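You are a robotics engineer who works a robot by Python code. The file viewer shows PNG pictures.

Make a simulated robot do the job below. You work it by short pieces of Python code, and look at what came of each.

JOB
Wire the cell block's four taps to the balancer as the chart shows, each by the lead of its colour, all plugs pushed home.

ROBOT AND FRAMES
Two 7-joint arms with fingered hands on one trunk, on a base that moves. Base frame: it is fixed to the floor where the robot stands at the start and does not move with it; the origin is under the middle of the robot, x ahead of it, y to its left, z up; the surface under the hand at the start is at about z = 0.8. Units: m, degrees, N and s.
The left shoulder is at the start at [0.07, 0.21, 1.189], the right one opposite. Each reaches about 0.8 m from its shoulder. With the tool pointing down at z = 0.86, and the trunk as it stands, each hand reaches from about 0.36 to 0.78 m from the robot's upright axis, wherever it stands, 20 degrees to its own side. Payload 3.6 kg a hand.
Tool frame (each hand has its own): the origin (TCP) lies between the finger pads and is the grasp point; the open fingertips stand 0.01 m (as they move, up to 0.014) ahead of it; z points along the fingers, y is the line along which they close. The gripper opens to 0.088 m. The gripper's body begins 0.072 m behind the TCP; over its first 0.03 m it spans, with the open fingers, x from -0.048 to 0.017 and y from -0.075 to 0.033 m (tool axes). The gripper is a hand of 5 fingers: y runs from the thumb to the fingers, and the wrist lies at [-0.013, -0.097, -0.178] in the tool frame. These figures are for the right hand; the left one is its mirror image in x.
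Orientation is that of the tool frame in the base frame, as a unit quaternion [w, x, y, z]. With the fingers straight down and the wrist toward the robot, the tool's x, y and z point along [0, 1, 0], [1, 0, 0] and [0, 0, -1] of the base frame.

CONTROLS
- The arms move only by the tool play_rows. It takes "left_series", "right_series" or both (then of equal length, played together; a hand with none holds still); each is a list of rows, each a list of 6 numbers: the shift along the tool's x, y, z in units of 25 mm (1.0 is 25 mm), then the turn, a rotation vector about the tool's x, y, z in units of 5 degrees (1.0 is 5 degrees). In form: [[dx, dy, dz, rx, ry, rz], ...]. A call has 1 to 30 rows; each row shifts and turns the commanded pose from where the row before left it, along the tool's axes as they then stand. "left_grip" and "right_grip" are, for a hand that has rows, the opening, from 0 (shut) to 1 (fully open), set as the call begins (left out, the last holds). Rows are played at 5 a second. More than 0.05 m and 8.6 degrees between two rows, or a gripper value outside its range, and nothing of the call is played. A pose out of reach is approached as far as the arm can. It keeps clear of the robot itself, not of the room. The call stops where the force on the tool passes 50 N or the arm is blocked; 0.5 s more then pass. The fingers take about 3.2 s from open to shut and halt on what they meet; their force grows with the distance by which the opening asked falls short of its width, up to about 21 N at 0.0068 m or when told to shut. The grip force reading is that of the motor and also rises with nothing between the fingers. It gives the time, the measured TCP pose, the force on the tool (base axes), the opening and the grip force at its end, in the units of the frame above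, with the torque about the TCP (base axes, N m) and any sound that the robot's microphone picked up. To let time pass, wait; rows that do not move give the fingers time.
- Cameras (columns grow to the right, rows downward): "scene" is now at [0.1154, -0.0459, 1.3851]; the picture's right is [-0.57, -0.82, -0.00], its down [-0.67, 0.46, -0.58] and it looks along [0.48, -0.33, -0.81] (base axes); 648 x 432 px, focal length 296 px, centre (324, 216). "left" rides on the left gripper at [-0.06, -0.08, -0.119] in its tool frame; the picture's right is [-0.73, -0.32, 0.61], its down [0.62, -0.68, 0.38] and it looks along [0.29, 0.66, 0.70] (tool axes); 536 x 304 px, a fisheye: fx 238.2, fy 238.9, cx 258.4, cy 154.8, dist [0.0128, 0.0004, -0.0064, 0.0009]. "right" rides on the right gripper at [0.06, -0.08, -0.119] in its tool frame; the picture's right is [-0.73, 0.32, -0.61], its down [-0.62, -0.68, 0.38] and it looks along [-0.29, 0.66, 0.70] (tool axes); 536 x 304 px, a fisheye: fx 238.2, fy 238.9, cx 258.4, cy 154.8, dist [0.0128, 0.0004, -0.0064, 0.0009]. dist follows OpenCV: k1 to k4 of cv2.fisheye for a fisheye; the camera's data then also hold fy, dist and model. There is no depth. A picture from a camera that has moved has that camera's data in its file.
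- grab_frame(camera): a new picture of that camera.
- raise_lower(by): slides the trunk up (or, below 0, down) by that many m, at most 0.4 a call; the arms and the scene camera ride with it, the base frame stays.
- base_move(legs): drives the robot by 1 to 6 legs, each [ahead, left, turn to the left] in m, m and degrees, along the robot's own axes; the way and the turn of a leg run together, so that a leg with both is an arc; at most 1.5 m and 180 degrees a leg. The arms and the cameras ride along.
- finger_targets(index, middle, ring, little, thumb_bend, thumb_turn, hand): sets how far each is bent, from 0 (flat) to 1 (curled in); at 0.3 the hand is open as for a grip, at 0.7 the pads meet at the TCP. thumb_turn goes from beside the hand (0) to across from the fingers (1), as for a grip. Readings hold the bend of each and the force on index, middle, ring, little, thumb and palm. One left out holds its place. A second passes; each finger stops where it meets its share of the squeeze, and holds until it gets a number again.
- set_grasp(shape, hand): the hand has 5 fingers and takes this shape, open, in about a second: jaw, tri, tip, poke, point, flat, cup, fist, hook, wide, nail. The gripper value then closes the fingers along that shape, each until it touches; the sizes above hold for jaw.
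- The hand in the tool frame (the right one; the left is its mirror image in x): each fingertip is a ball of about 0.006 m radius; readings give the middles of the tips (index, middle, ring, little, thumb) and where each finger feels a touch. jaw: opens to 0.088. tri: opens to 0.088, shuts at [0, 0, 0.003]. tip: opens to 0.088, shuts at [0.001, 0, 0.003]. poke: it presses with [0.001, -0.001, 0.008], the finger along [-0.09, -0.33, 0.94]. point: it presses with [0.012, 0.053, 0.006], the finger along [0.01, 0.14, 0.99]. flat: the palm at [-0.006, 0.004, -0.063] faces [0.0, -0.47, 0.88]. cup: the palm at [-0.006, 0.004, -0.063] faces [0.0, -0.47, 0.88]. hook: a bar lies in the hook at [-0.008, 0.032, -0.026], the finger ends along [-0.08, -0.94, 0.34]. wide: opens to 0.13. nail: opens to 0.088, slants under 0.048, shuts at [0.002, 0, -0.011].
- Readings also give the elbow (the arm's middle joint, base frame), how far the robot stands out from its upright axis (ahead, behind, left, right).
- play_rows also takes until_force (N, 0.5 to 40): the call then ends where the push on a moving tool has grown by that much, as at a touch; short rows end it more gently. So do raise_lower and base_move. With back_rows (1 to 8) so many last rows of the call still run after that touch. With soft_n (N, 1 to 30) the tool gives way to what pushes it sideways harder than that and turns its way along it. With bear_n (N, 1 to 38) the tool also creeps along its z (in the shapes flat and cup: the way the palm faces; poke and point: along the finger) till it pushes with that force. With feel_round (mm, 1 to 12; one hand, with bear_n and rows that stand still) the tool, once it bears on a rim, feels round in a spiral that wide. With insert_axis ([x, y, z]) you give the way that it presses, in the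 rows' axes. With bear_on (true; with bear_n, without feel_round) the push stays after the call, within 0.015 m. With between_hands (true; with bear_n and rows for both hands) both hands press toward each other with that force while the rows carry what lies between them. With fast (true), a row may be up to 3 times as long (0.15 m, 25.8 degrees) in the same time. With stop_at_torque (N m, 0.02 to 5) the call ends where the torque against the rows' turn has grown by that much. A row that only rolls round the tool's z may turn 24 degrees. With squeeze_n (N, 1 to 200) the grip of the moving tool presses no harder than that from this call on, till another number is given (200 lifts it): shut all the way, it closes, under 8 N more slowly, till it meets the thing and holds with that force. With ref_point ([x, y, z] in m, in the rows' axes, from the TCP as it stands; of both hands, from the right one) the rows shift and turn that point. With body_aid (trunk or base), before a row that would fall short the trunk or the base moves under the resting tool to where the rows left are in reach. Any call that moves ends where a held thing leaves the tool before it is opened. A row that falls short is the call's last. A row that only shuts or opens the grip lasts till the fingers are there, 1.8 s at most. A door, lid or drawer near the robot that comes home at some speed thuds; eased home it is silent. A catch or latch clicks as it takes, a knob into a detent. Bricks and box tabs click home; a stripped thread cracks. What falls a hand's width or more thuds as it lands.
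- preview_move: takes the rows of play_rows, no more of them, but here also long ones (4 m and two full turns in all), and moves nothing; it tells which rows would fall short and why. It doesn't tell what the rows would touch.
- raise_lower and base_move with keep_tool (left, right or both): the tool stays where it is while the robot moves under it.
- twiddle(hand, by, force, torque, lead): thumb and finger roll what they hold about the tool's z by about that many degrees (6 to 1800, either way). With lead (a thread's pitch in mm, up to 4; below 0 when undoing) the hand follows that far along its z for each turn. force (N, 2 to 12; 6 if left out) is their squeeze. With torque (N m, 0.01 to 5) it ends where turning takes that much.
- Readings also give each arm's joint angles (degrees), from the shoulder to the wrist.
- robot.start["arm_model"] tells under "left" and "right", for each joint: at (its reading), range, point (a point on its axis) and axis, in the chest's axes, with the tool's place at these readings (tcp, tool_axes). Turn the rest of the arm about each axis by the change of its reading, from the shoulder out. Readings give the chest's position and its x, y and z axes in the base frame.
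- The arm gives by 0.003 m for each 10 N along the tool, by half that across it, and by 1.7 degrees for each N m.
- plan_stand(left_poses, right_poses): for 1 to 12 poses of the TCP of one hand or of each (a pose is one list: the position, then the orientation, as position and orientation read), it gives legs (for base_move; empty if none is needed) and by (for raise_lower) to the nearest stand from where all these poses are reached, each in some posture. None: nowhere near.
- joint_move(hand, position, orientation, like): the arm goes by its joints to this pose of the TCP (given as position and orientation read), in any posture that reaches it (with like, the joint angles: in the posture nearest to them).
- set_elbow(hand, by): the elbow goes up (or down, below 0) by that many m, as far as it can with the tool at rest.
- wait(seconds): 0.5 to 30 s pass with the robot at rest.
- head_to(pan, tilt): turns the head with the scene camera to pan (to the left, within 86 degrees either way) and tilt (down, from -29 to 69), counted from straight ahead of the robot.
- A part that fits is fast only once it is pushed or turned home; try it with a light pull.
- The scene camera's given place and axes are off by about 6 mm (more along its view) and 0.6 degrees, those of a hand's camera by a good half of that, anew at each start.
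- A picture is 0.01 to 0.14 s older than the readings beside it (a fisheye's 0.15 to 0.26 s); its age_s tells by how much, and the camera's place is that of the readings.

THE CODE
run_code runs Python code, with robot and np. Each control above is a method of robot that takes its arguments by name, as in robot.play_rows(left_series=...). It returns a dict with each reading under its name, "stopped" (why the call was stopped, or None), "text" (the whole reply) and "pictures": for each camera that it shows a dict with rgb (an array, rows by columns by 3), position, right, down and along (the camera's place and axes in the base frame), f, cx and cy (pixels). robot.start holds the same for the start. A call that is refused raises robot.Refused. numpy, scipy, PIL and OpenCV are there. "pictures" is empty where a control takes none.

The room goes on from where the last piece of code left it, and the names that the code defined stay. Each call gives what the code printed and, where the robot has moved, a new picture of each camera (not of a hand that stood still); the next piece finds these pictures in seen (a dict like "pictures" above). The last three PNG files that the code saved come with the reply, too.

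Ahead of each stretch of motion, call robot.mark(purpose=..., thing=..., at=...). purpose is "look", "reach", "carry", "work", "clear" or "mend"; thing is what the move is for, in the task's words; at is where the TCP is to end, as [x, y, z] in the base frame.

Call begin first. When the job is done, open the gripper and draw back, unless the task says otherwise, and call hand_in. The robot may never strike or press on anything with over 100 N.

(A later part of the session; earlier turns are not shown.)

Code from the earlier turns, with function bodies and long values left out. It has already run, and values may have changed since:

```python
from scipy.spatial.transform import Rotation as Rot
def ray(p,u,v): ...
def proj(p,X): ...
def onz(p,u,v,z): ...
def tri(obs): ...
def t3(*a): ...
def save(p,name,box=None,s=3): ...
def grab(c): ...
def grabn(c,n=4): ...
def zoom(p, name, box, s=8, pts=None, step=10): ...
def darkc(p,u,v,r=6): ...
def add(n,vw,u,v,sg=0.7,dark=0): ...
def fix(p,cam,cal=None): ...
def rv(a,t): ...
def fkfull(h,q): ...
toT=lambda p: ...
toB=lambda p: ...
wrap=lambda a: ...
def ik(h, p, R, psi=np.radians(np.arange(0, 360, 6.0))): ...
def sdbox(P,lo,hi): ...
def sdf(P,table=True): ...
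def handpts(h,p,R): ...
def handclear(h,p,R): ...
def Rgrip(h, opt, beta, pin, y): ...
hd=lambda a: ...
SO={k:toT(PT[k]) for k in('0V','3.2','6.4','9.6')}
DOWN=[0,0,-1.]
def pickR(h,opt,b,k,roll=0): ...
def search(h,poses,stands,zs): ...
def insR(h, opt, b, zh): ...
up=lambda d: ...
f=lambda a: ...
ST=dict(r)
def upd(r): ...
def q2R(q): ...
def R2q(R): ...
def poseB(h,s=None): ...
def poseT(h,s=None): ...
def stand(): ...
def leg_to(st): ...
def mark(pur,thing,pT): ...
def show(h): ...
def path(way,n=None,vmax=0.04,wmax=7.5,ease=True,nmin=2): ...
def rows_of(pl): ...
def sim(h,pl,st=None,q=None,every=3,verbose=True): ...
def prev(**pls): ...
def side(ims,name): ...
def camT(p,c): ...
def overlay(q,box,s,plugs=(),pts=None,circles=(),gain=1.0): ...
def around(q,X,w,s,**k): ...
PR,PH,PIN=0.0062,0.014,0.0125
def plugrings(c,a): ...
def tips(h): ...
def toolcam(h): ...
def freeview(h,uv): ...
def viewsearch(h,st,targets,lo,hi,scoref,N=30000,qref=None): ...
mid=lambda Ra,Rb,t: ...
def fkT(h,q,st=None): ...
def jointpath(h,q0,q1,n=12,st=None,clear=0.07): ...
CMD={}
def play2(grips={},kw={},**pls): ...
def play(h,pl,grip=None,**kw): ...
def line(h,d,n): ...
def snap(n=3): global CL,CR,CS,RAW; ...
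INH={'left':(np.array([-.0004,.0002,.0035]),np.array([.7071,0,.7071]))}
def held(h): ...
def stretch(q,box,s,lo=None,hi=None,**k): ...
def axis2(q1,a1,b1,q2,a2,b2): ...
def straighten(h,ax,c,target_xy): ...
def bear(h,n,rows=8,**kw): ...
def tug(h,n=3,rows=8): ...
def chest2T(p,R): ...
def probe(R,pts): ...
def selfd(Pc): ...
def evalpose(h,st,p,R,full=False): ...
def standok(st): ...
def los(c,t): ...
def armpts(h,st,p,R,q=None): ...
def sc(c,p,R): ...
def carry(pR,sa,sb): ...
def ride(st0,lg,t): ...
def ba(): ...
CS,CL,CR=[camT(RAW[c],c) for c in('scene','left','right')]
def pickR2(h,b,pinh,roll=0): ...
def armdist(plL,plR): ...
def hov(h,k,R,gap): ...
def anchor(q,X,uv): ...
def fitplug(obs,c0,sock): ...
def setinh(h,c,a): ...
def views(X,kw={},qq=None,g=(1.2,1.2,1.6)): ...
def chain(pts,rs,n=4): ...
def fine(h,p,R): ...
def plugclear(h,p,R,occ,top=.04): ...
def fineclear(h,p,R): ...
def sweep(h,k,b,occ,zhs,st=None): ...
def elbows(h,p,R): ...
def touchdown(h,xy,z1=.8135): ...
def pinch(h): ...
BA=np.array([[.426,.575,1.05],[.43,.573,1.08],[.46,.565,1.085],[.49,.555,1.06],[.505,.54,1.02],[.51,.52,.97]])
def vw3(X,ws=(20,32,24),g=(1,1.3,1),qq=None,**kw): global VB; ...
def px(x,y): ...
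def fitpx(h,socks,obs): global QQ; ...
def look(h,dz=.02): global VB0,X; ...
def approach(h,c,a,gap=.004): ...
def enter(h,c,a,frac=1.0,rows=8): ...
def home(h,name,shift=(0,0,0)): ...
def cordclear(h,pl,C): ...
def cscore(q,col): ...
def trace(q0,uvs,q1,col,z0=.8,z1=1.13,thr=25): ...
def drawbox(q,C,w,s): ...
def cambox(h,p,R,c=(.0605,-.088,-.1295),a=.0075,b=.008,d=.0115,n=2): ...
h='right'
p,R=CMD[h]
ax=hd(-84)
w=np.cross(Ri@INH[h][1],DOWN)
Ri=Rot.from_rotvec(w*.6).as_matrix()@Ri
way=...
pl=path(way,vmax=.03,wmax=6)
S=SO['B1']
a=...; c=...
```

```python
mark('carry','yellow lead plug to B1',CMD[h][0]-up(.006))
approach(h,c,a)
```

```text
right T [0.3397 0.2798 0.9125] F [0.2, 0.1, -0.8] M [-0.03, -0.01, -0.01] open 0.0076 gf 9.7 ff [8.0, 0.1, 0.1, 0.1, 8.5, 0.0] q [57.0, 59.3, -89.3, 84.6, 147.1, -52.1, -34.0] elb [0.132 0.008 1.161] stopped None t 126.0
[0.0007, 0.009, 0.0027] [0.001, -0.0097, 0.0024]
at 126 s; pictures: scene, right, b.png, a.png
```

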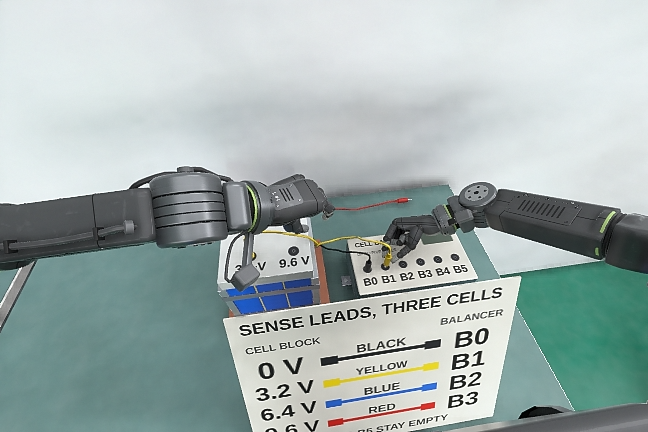

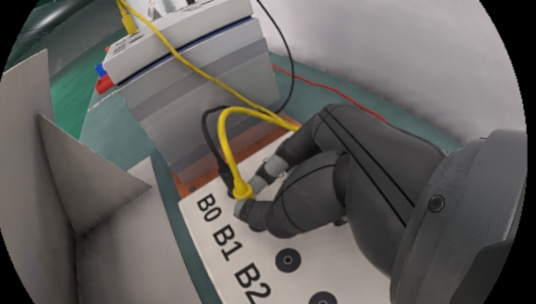

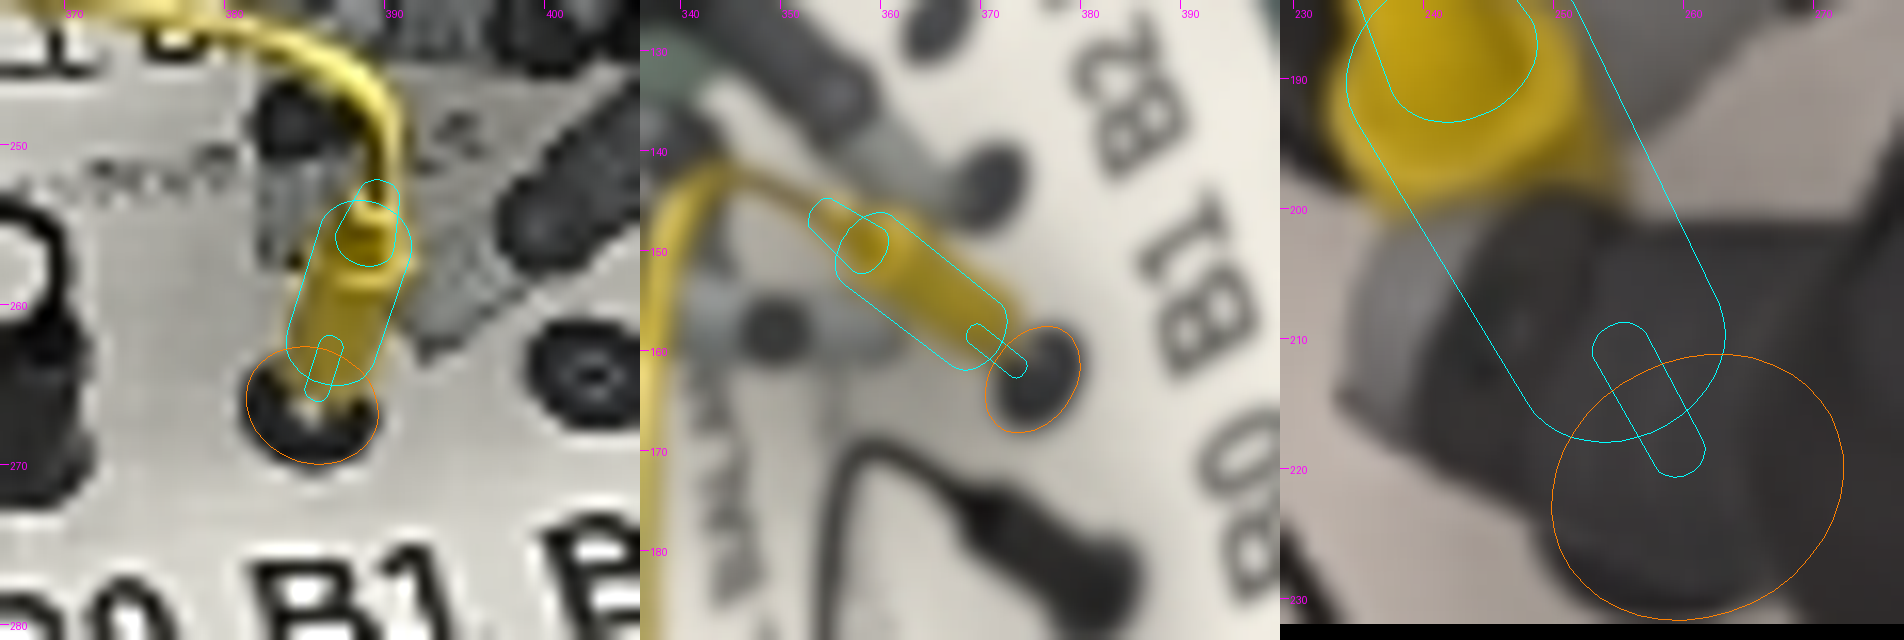

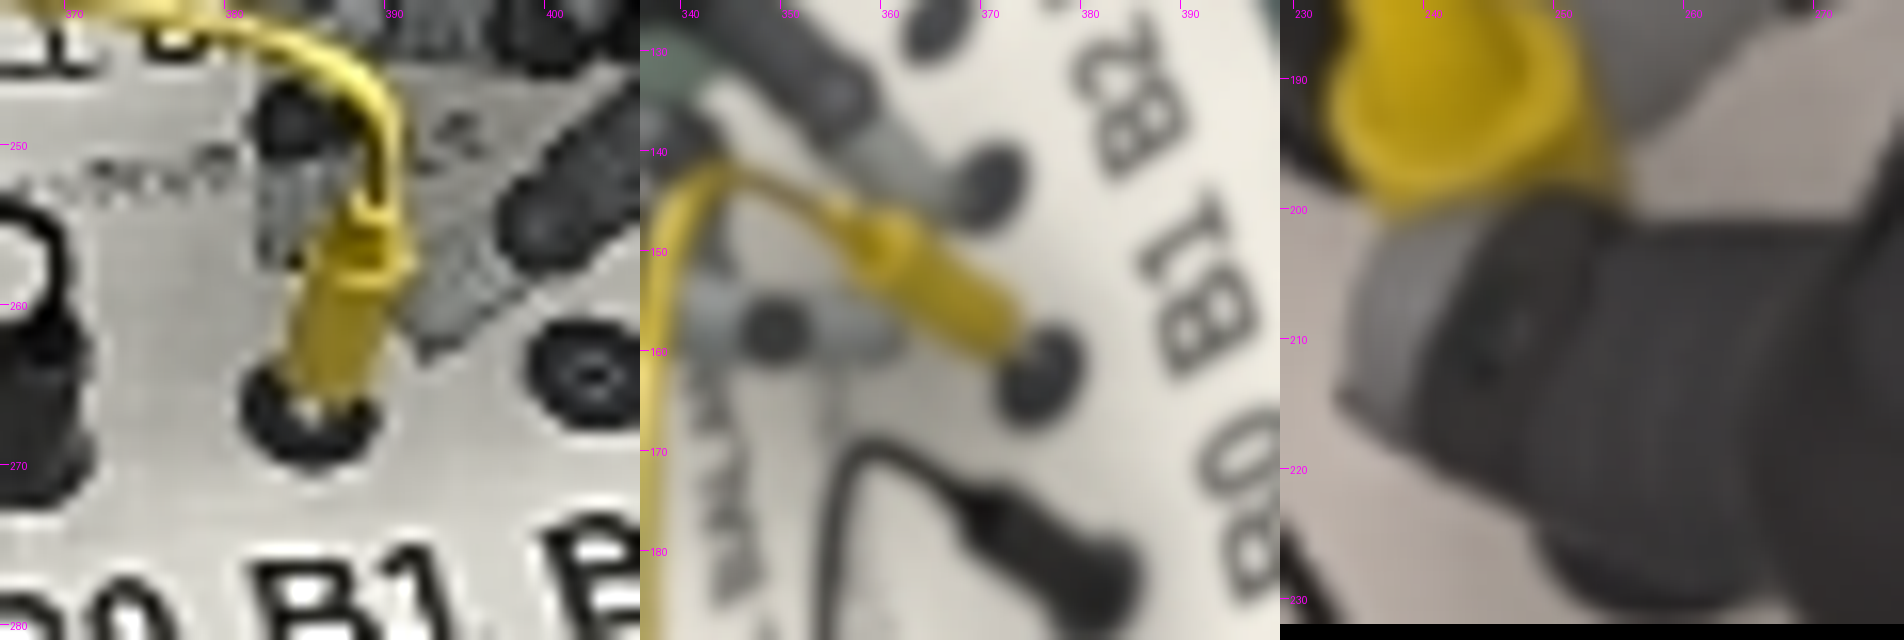

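```python
def settle(h,n=3):
    for i in range(n):
        if ST[h+'_grip_force']>18: break
        upd(robot.wait(seconds=0.5));print(ST[h+'_grip_force'],ST[h+'_fingertips'][0],ST[h+'_fingertips'][4])
settle(h);look(h)
```

```text
9.7 [0.0007, 0.009, 0.0027] [0.001, -0.0097, 0.0024]
9.2 [0.0007, 0.009, 0.0027] [0.001, -0.0097, 0.0024]
9.6 [0.0007, 0.009, 0.0027] [0.001, -0.0097, 0.0024]
[0.0007, 0.009, 0.0027] [0.001, -0.0097, 0.0024]
at 128 s; pictures: scene, b.png, a.png
```

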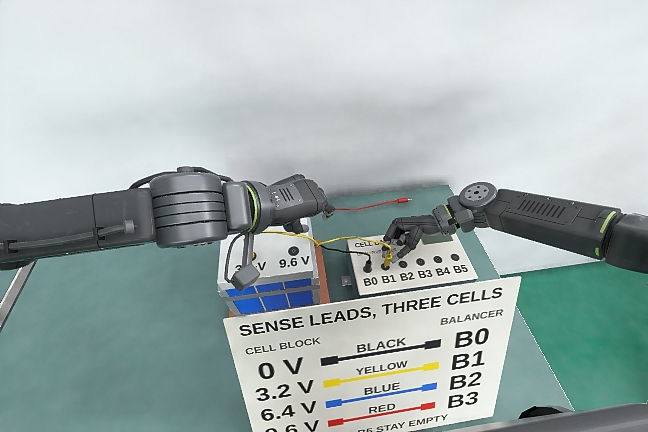

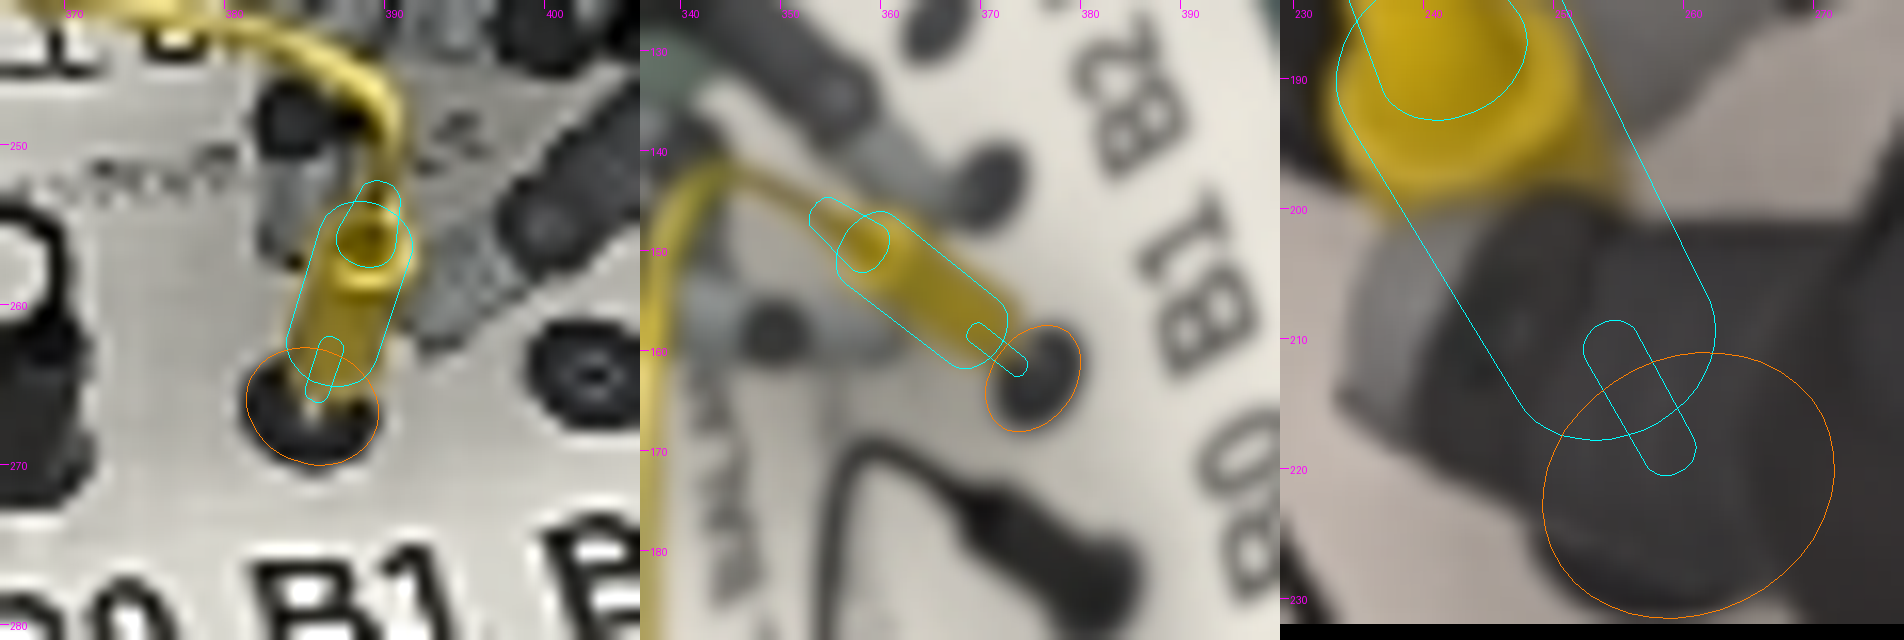

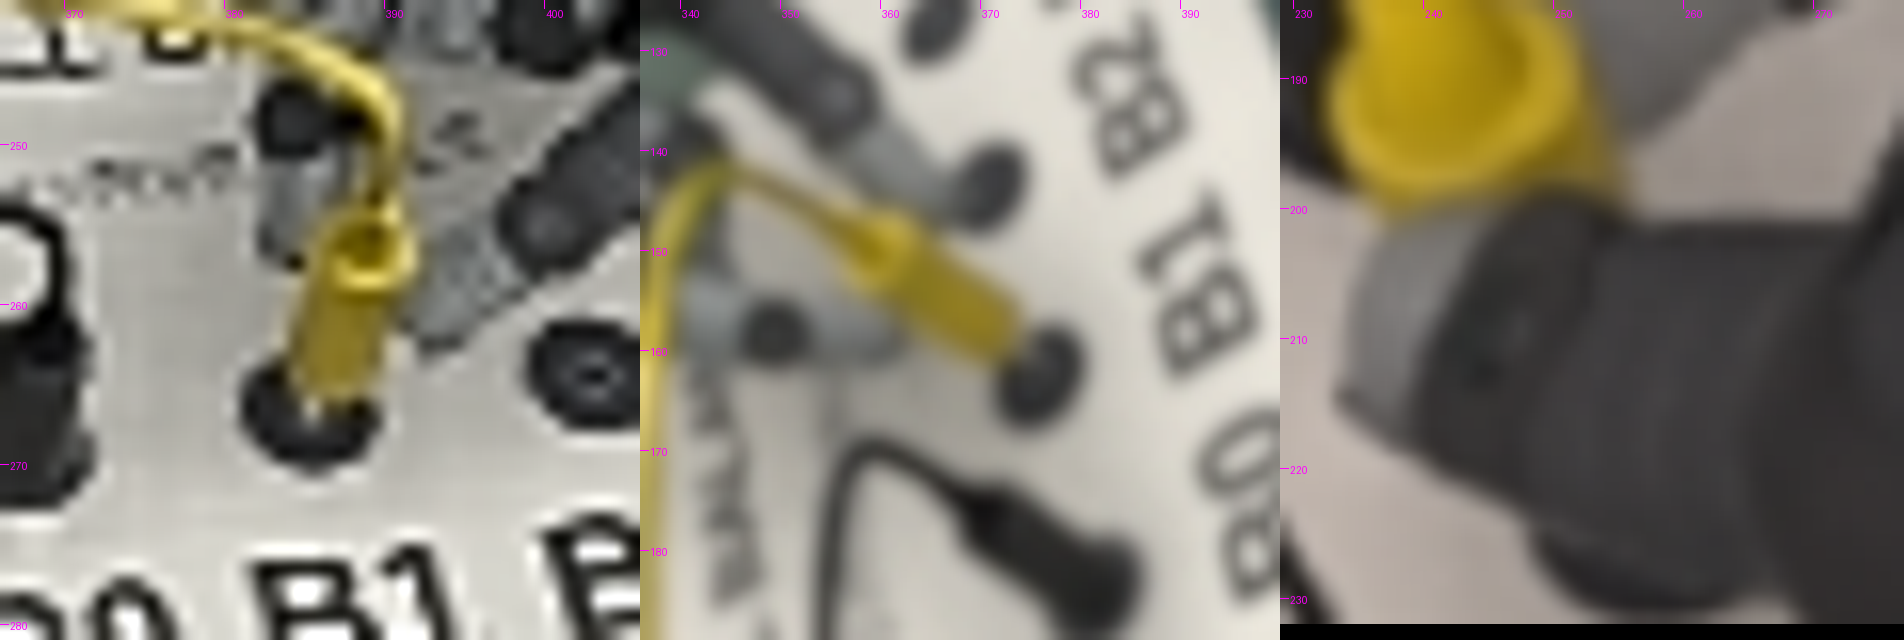

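```python
c,a=fitpx(h,[(309,414),(1039,377)],[(-PH,366,251,.3),(PH,334,362,.3),(None,312,412,.4),(-PH,885,255,.3),(PH,992,330,.3),(None,820,217,.6),(None,1028,358,.5)])
```

```text
res [-0.2 -0.2 -0.3 -0.6  0.9 -0.4  0.8 -0.4 -0.4  0.9  0.2 -0.  -0.  -0.1]
centre-sock mm [-0.1 -0.7 28.2] axis [-0.056  0.015 -0.998] tilt 3.3 tip-sock mm [-1.5 -0.3  1.7] sd [0.9 1.1]
(array([-0.006 , -0.0022,  0.0106]), array([-0.7913,  0.0486,  0.6095]))
at 128 s; pictures: none, as the robot has not moved
```

```python
mark('work','yellow plug into B1',CMD[h][0]-up(.008))
enter(h,c,a,.7)
```

```text
right T [0.3396 0.2813 0.9089] F [-1.0, -0.8, 0.3] M [-0.02, -0.01, -0.02] open 0.0076 gf 9.3 ff [7.8, 0.0, 0.1, 0.0, 8.4, 0.0] q [56.5, 59.5, -88.9, 85.4, 146.1, -50.5, -35.0] elb [0.133 0.009 1.16 ] stopped None t 129.5
pred centre [-2.6 -0.9 22.5]
[0.0012, 0.0101, 0.003] [0.0004, -0.0102, 0.0017]
at 130 s; pictures: scene, right, b.png, a.png
```

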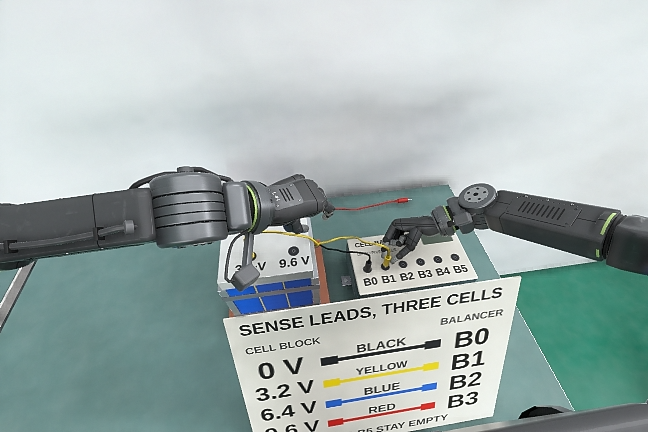

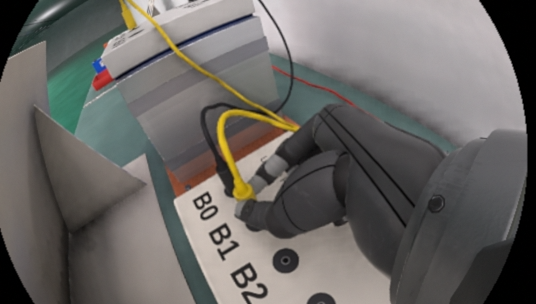

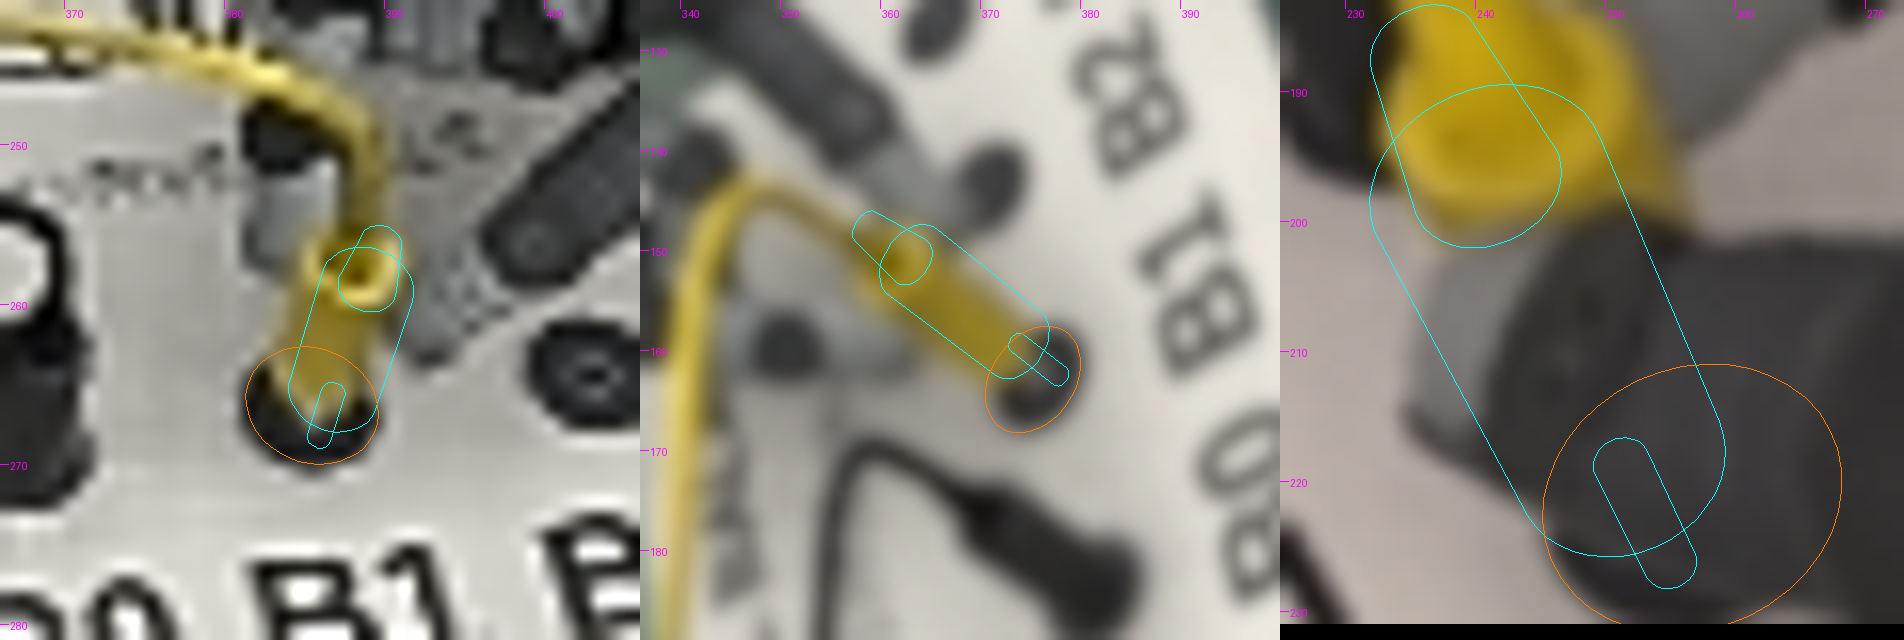

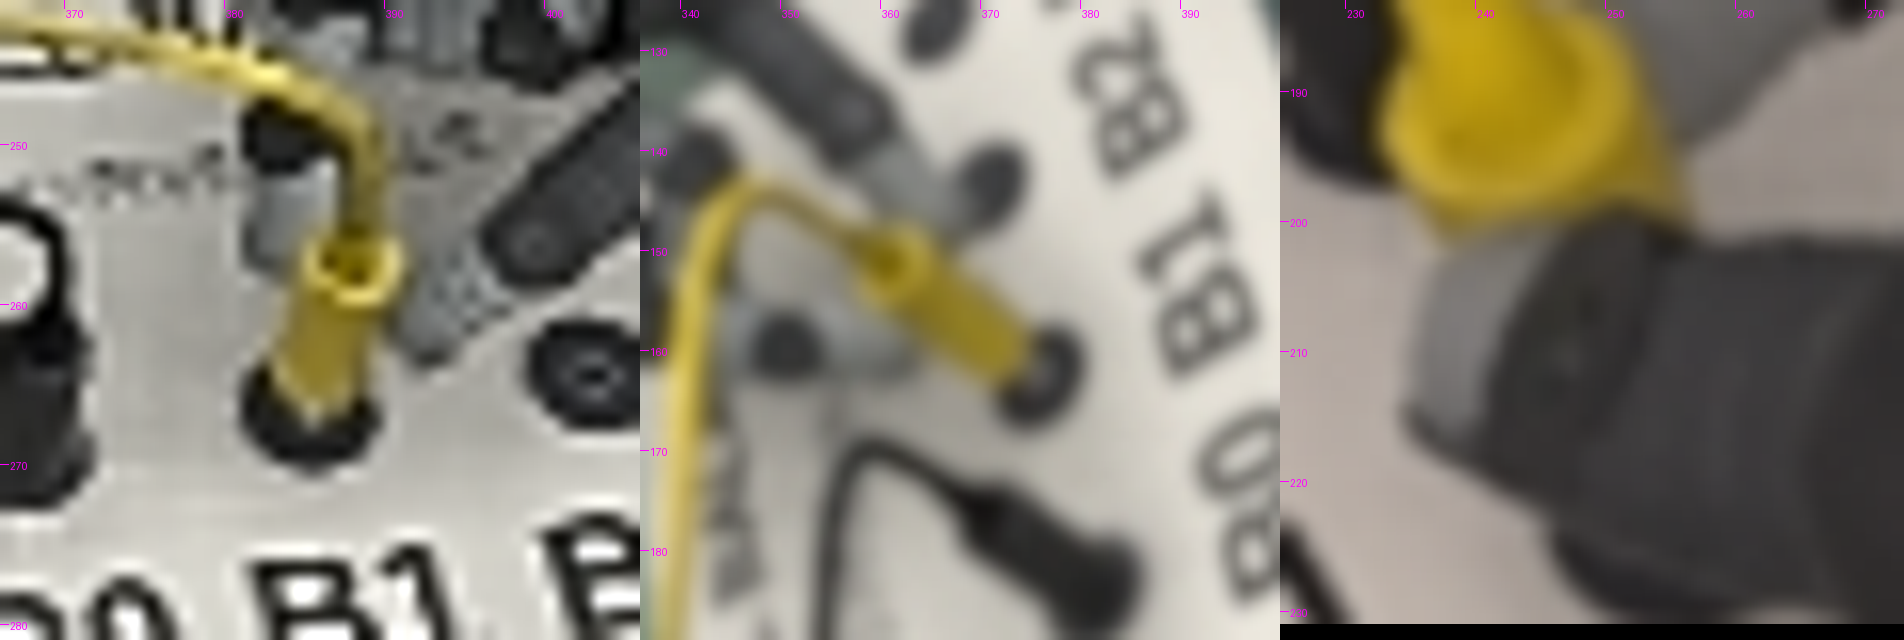

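```python
c,a=fitpx(h,[(309,414),(1039,377)],[(-PH,352,268,.3),(PH,317,374,.3),(-PH,896,268,.3),(PH,1000,352,.3),(None,830,225,.6),(None,1036,376,.5)])
print(home(h,'yellow plug in B1'))
look(h)
```

```text
res [-0.  -0.   0.1 -0.  -0.6  0.1  0.4 -0.1  0.7 -0.3  0.2  0.1  0.1]
centre-sock mm [ 0.6  0.3 24.7] axis [-0.015  0.01  -1.   ] tilt 1.0 tip-sock mm [ 0.2  0.6 -1.8] sd [1.  1.3]
(array([-0.0047,  0.0009,  0.0083]), array([-0.7892,  0.0535,  0.6118]))
right T [0.338  0.2801 0.9023] F [1.2, -0.9, 0.5] M [-0.02, 0.01, -0.02] open 0.0025 gf 4.2 ff [0.0, 0.0, 0.0, 0.0, 1.5, 0.0] q [55.7, 59.1, -88.7, 84.6, 146.2, -50.5, -35.7] elb [0.131 0.009 1.156] stopped None t 131.2
sank 0.0066
right T [0.3428 0.2793 0.886 ] F [2.8, -3.5, 13.8] M [-0.57, -0.54, -0.03] open 0.0003 gf 8.1 ff [0.0, 0.1, 0.0, 14.4, 0.0, 0.1] q [53.7, 57.4, -87.9, 81.7, 145.8, -50.0, -38.4] elb [0.133 0.016 1.145] stopped None t 134.1
sank 0.0229
False
[0.0023, 0.0042, 0.0033] [-0.0005, -0.004, 0.0018]
at 134 s; pictures: scene, right, b.png, a.png
```

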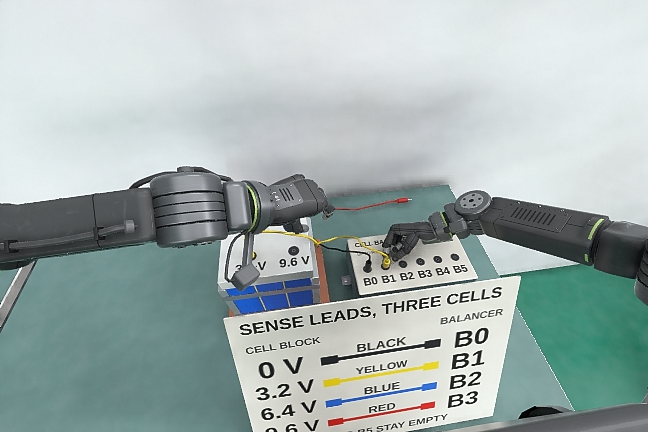

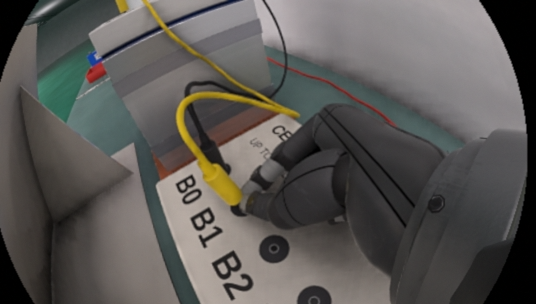

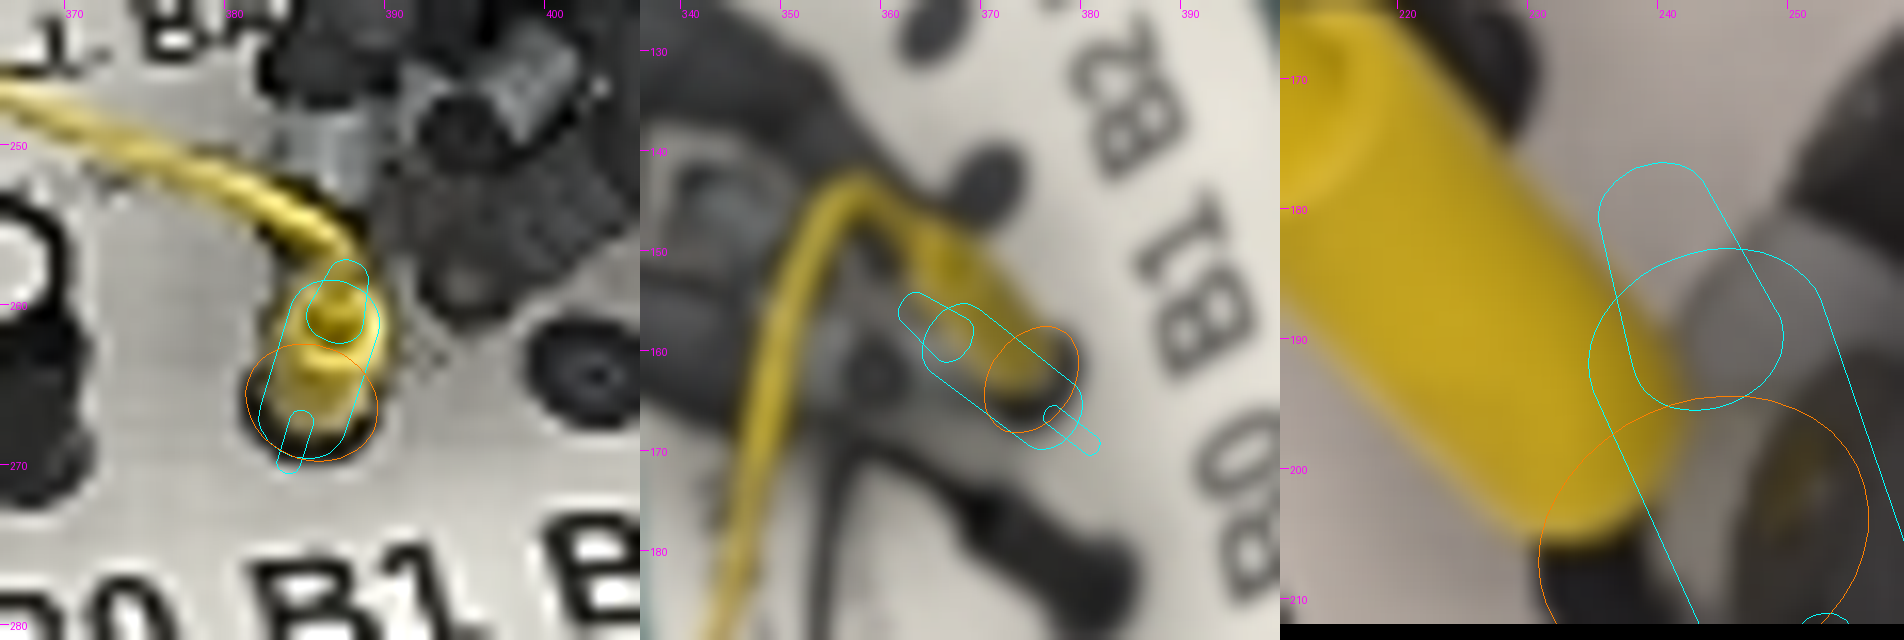

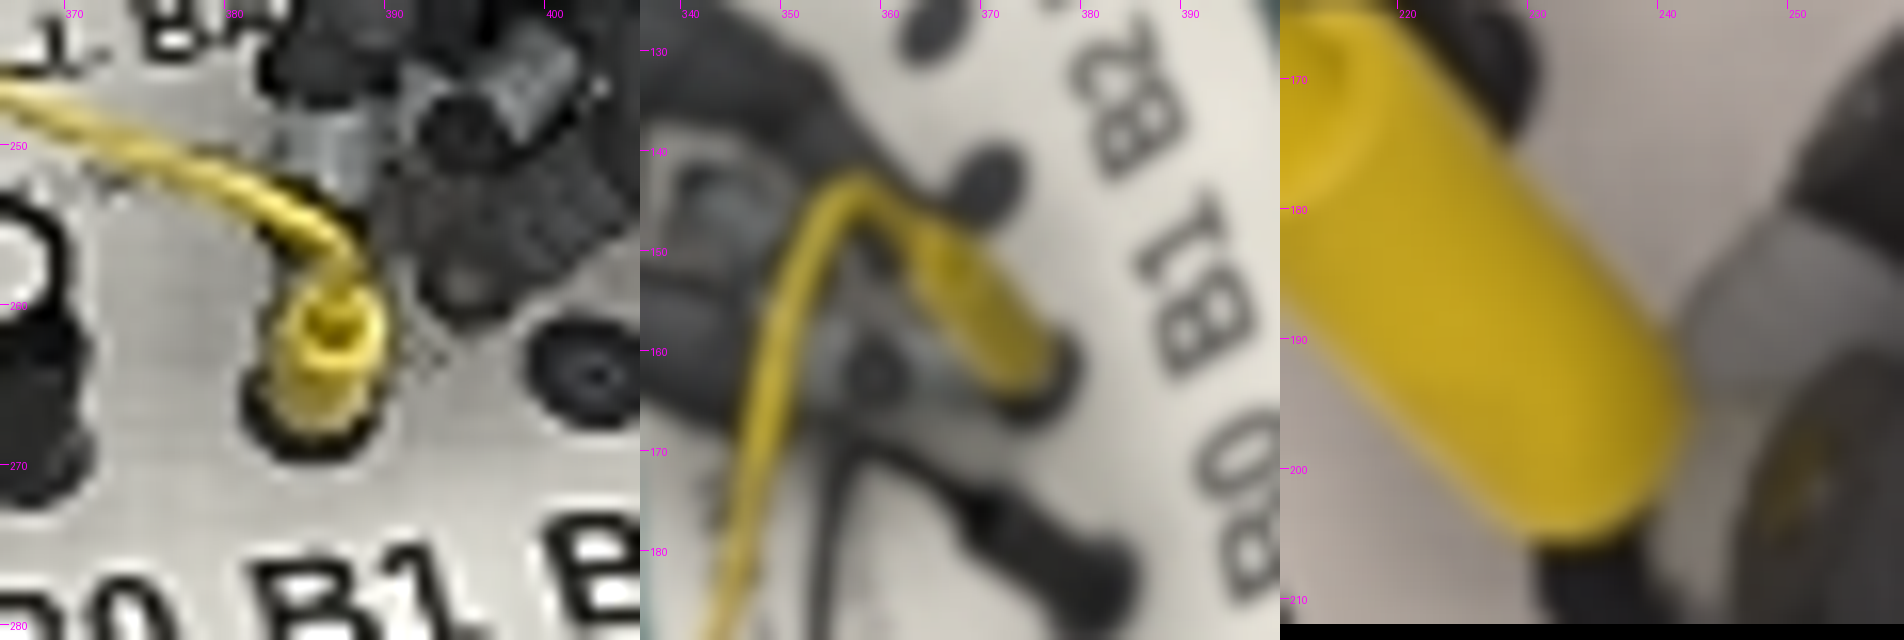

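```python
X=S+up(.02)
side(vw3(X,ws=(20,32,40)),'a.png');VB0=VB
print(tips(h))
```

```text
[[0.3434 0.2851 0.8855]
 [0.3658 0.2474 0.908 ]
 [0.3735 0.2365 0.9004]
 [0.3782 0.2272 0.8974]
 [0.339  0.2775 0.8847]]
at 134 s; pictures: a.png
```

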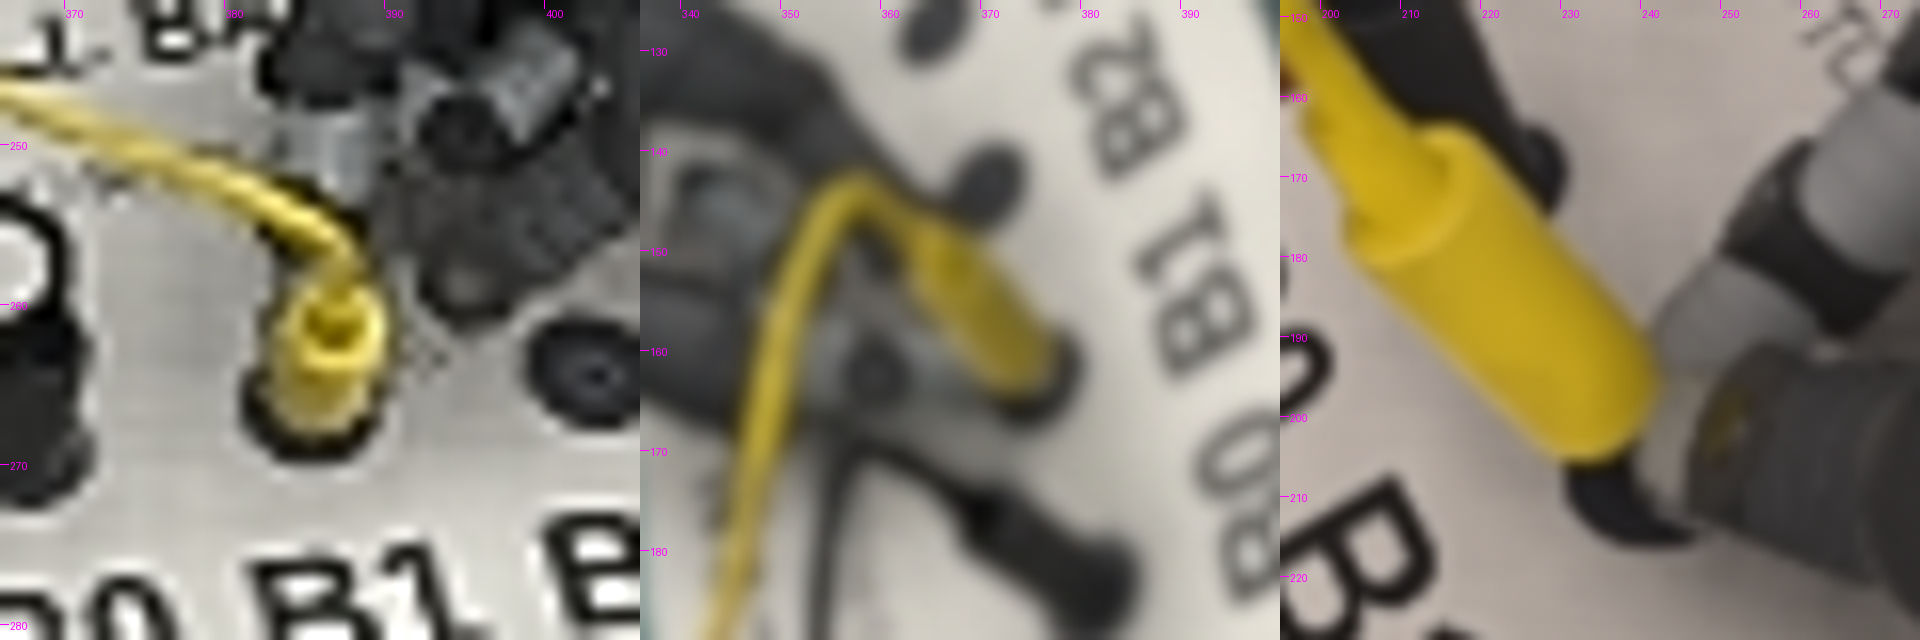

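```python
Rcmd=CMD[h][1].copy()
# anchor right camera on B2 socket
side([around(CR,SO['B2'],30,10,circles=[(SO['B2'],.009)]),around(CR,S,30,10,circles=[(S,.009)],pts=tips(h)[[0,4]])],'c.png')
c,a=fitpx(h,[(309,410),(1037,376)],[(-PH,335,325,.3),(PH,317,388,.3),(-PH,950,270,.3),(PH,1018,363,.3),(-PH,1410,195,1.5),(PH,1598,400,1.5)])
print(poseT(h),Rot.from_matrix(poseT(h)[1]@Rcmd.T).as_rotvec(degrees=True))
side(vw3(X,ws=(20,32,40),qq=QQ,plugs=[(c,a)]),'b.png')
```

```text
res [ 0.1 -0.6 -1.1 -0.3  0.4 -0.2  1.   1.1  0.9 -0.6  1.4 -0.4 -0.4  0.2  1. ]
centre-sock mm [-4.4  3.1 22.6] axis [ 0.213 -0.11  -0.971] tilt 13.9 tip-sock mm [ 1.2  0.2 -3.2] sd [0.8 1.1]
(array([ 0.0171, -0.0035,  0.0031]), array([-0.9046,  0.1484,  0.3997]))
(array([0.3428, 0.2793, 0.886 ]), array([[-0.3681,  0.7645, -0.5293],
       [ 0.5006,  0.6426,  0.5801],
       [ 0.7835, -0.0515, -0.6192]])) [-0.9132 -1.3016 -0.1014]
at 134 s; pictures: c.png, b.png
```

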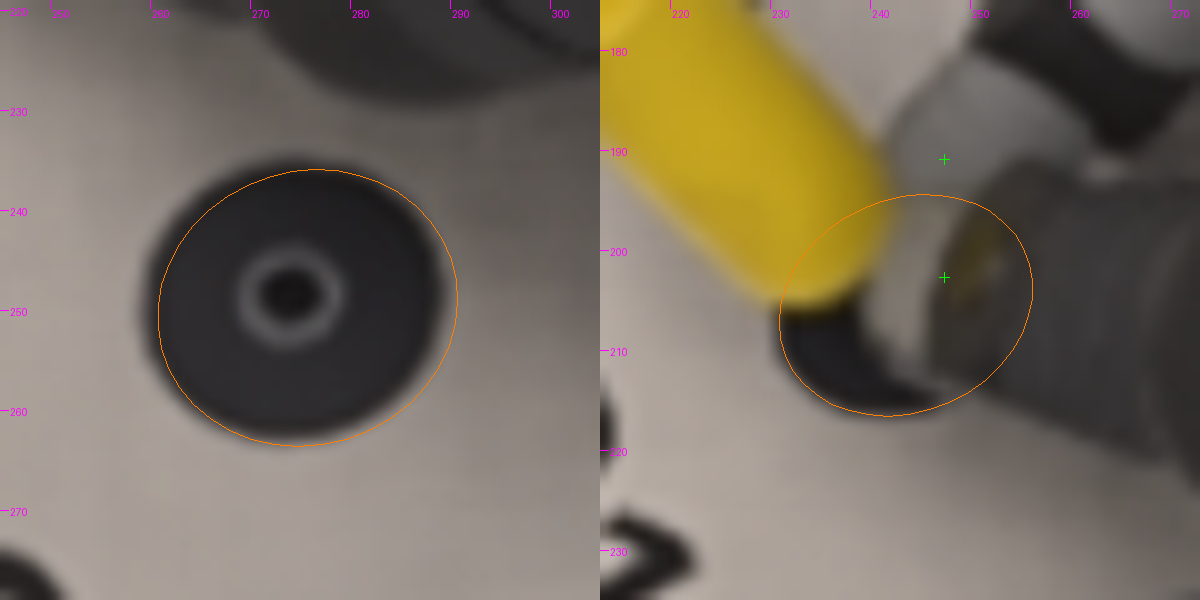

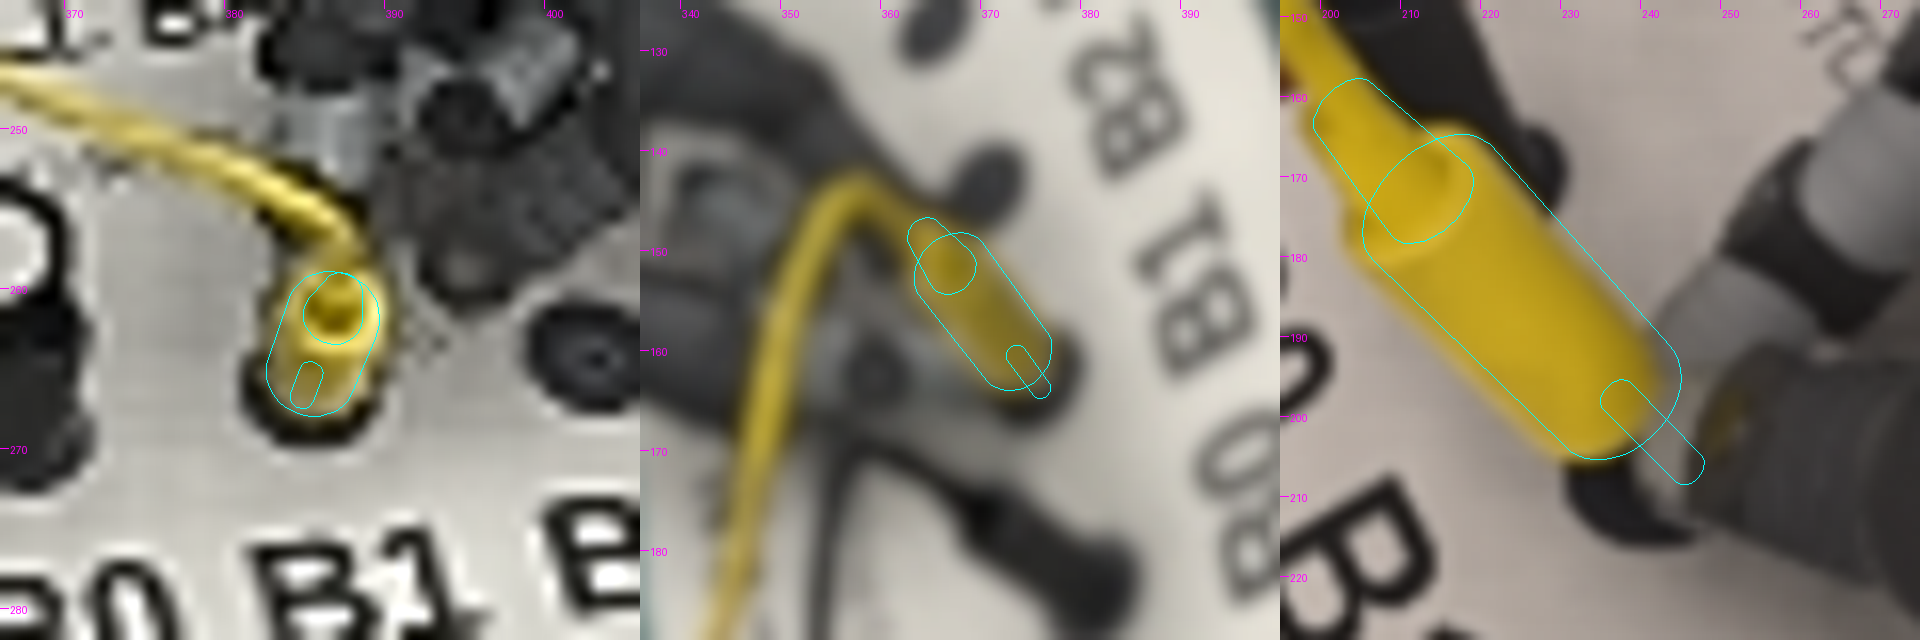

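```python
cP,aP=c.copy(),a.copy()
Rv=insR('right','C',42,135)
w=np.cross(DOWN,aP);Rt_=Rot.from_rotvec(w/np.linalg.norm(w)*np.arcsin(np.linalg.norm(w))).as_matrix()@Rv
p,R=CMD[h]
fw=Rt_[:,2]-aP*(aP@Rt_[:,2]);fw/=np.linalg.norm(fw);print(fw)
pg=cP-aP*.005   # TCP on the axis
way=[(p,R),(p+np.array([.0015,-.0015,.005]),R),(p+np.array([.003,-.003,.013]),mid(R,Rt_,.3)),(pg-fw*.016,Rt_)]
pl=path(way,n=7)
print([x[0].round(4) for x in pl]);sim(h,pl);print(armdist([CMD['left']]*len(pl),pl))
if prev(right=pl):
    mark('mend','yellow plug in B1: grip anew',pg)
    play(h,pl,grip=.3)
    snap(6);side(vw3(X,ws=(20,32,40),plugs=[(cP,aP)],pts=tips(h)[[0,4]],circles=[(S,.009),(SO['B2'],.009)]),'b.png');side(vw3(X,ws=(20,32,40)),'a.png');VB0=VB
    print(ST[h+'_fingertips'])
```

```text
[-0.6824  0.6944 -0.2283]
[array([0.3428, 0.2793, 0.886 ]), array([0.3445, 0.2776, 0.8918]), array([0.3454, 0.2767, 0.8962]), array([0.3458, 0.2763, 0.8997]), array([0.3453, 0.2763, 0.9036]), array([0.3442, 0.2764, 0.9057]), array([0.343 , 0.2766, 0.9064]), array([0.3423, 0.2767, 0.9065])]
0 [0.343 0.279 0.886] [ 55.  56. -90.  79. 148. -52. -39.] elb [0.13 0.   1.15] arm 0.058 self 0.144 hand -0.013 jm 16 dq 3
3 [0.346 0.276 0.9  ] [ 59.  59. -92.  85. 145. -48. -40.] elb [ 0.13 -0.01  1.17] arm 0.063 self 0.149 hand 0.007 jm 19 dq 3
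6 [0.343 0.277 0.906] [ 61.  63. -93.  94. 137. -40. -42.] elb [ 0.11 -0.02  1.19] arm 0.057 self 0.154 hand 0.023 jm 27 dq 2
7 [0.342 0.277 0.907] [ 62.  63. -94.  95. 136. -39. -42.] elb [ 0.11 -0.02  1.19] arm 0.056 self 0.154 hand 0.024 jm 28 dq 1
0.178
every row is in reach
right T [0.3391 0.278  0.9023] F [-0.2, 0.4, 0.2] M [0.02, 0.01, -0.01] open 0.0283 gf 0.0 ff [0.1, 0.1, 0.0, 0.0, 0.0, 0.0] q [54.1, 63.9, -84.5, 96.1, 130.8, -40.4, -39.1] elb [ 0.113 -0.005  1.166] stopped None t 136.1
[[0.0003, 0.0191, 0.0032], [-0.0075, -0.0028, -0.0403], [-0.0216, -0.0055, -0.0461], [-0.0295, -0.0069, -0.0518], [0.0003, -0.0195, 0.002]]
at 136 s; pictures: scene, right, b.png, a.png
```

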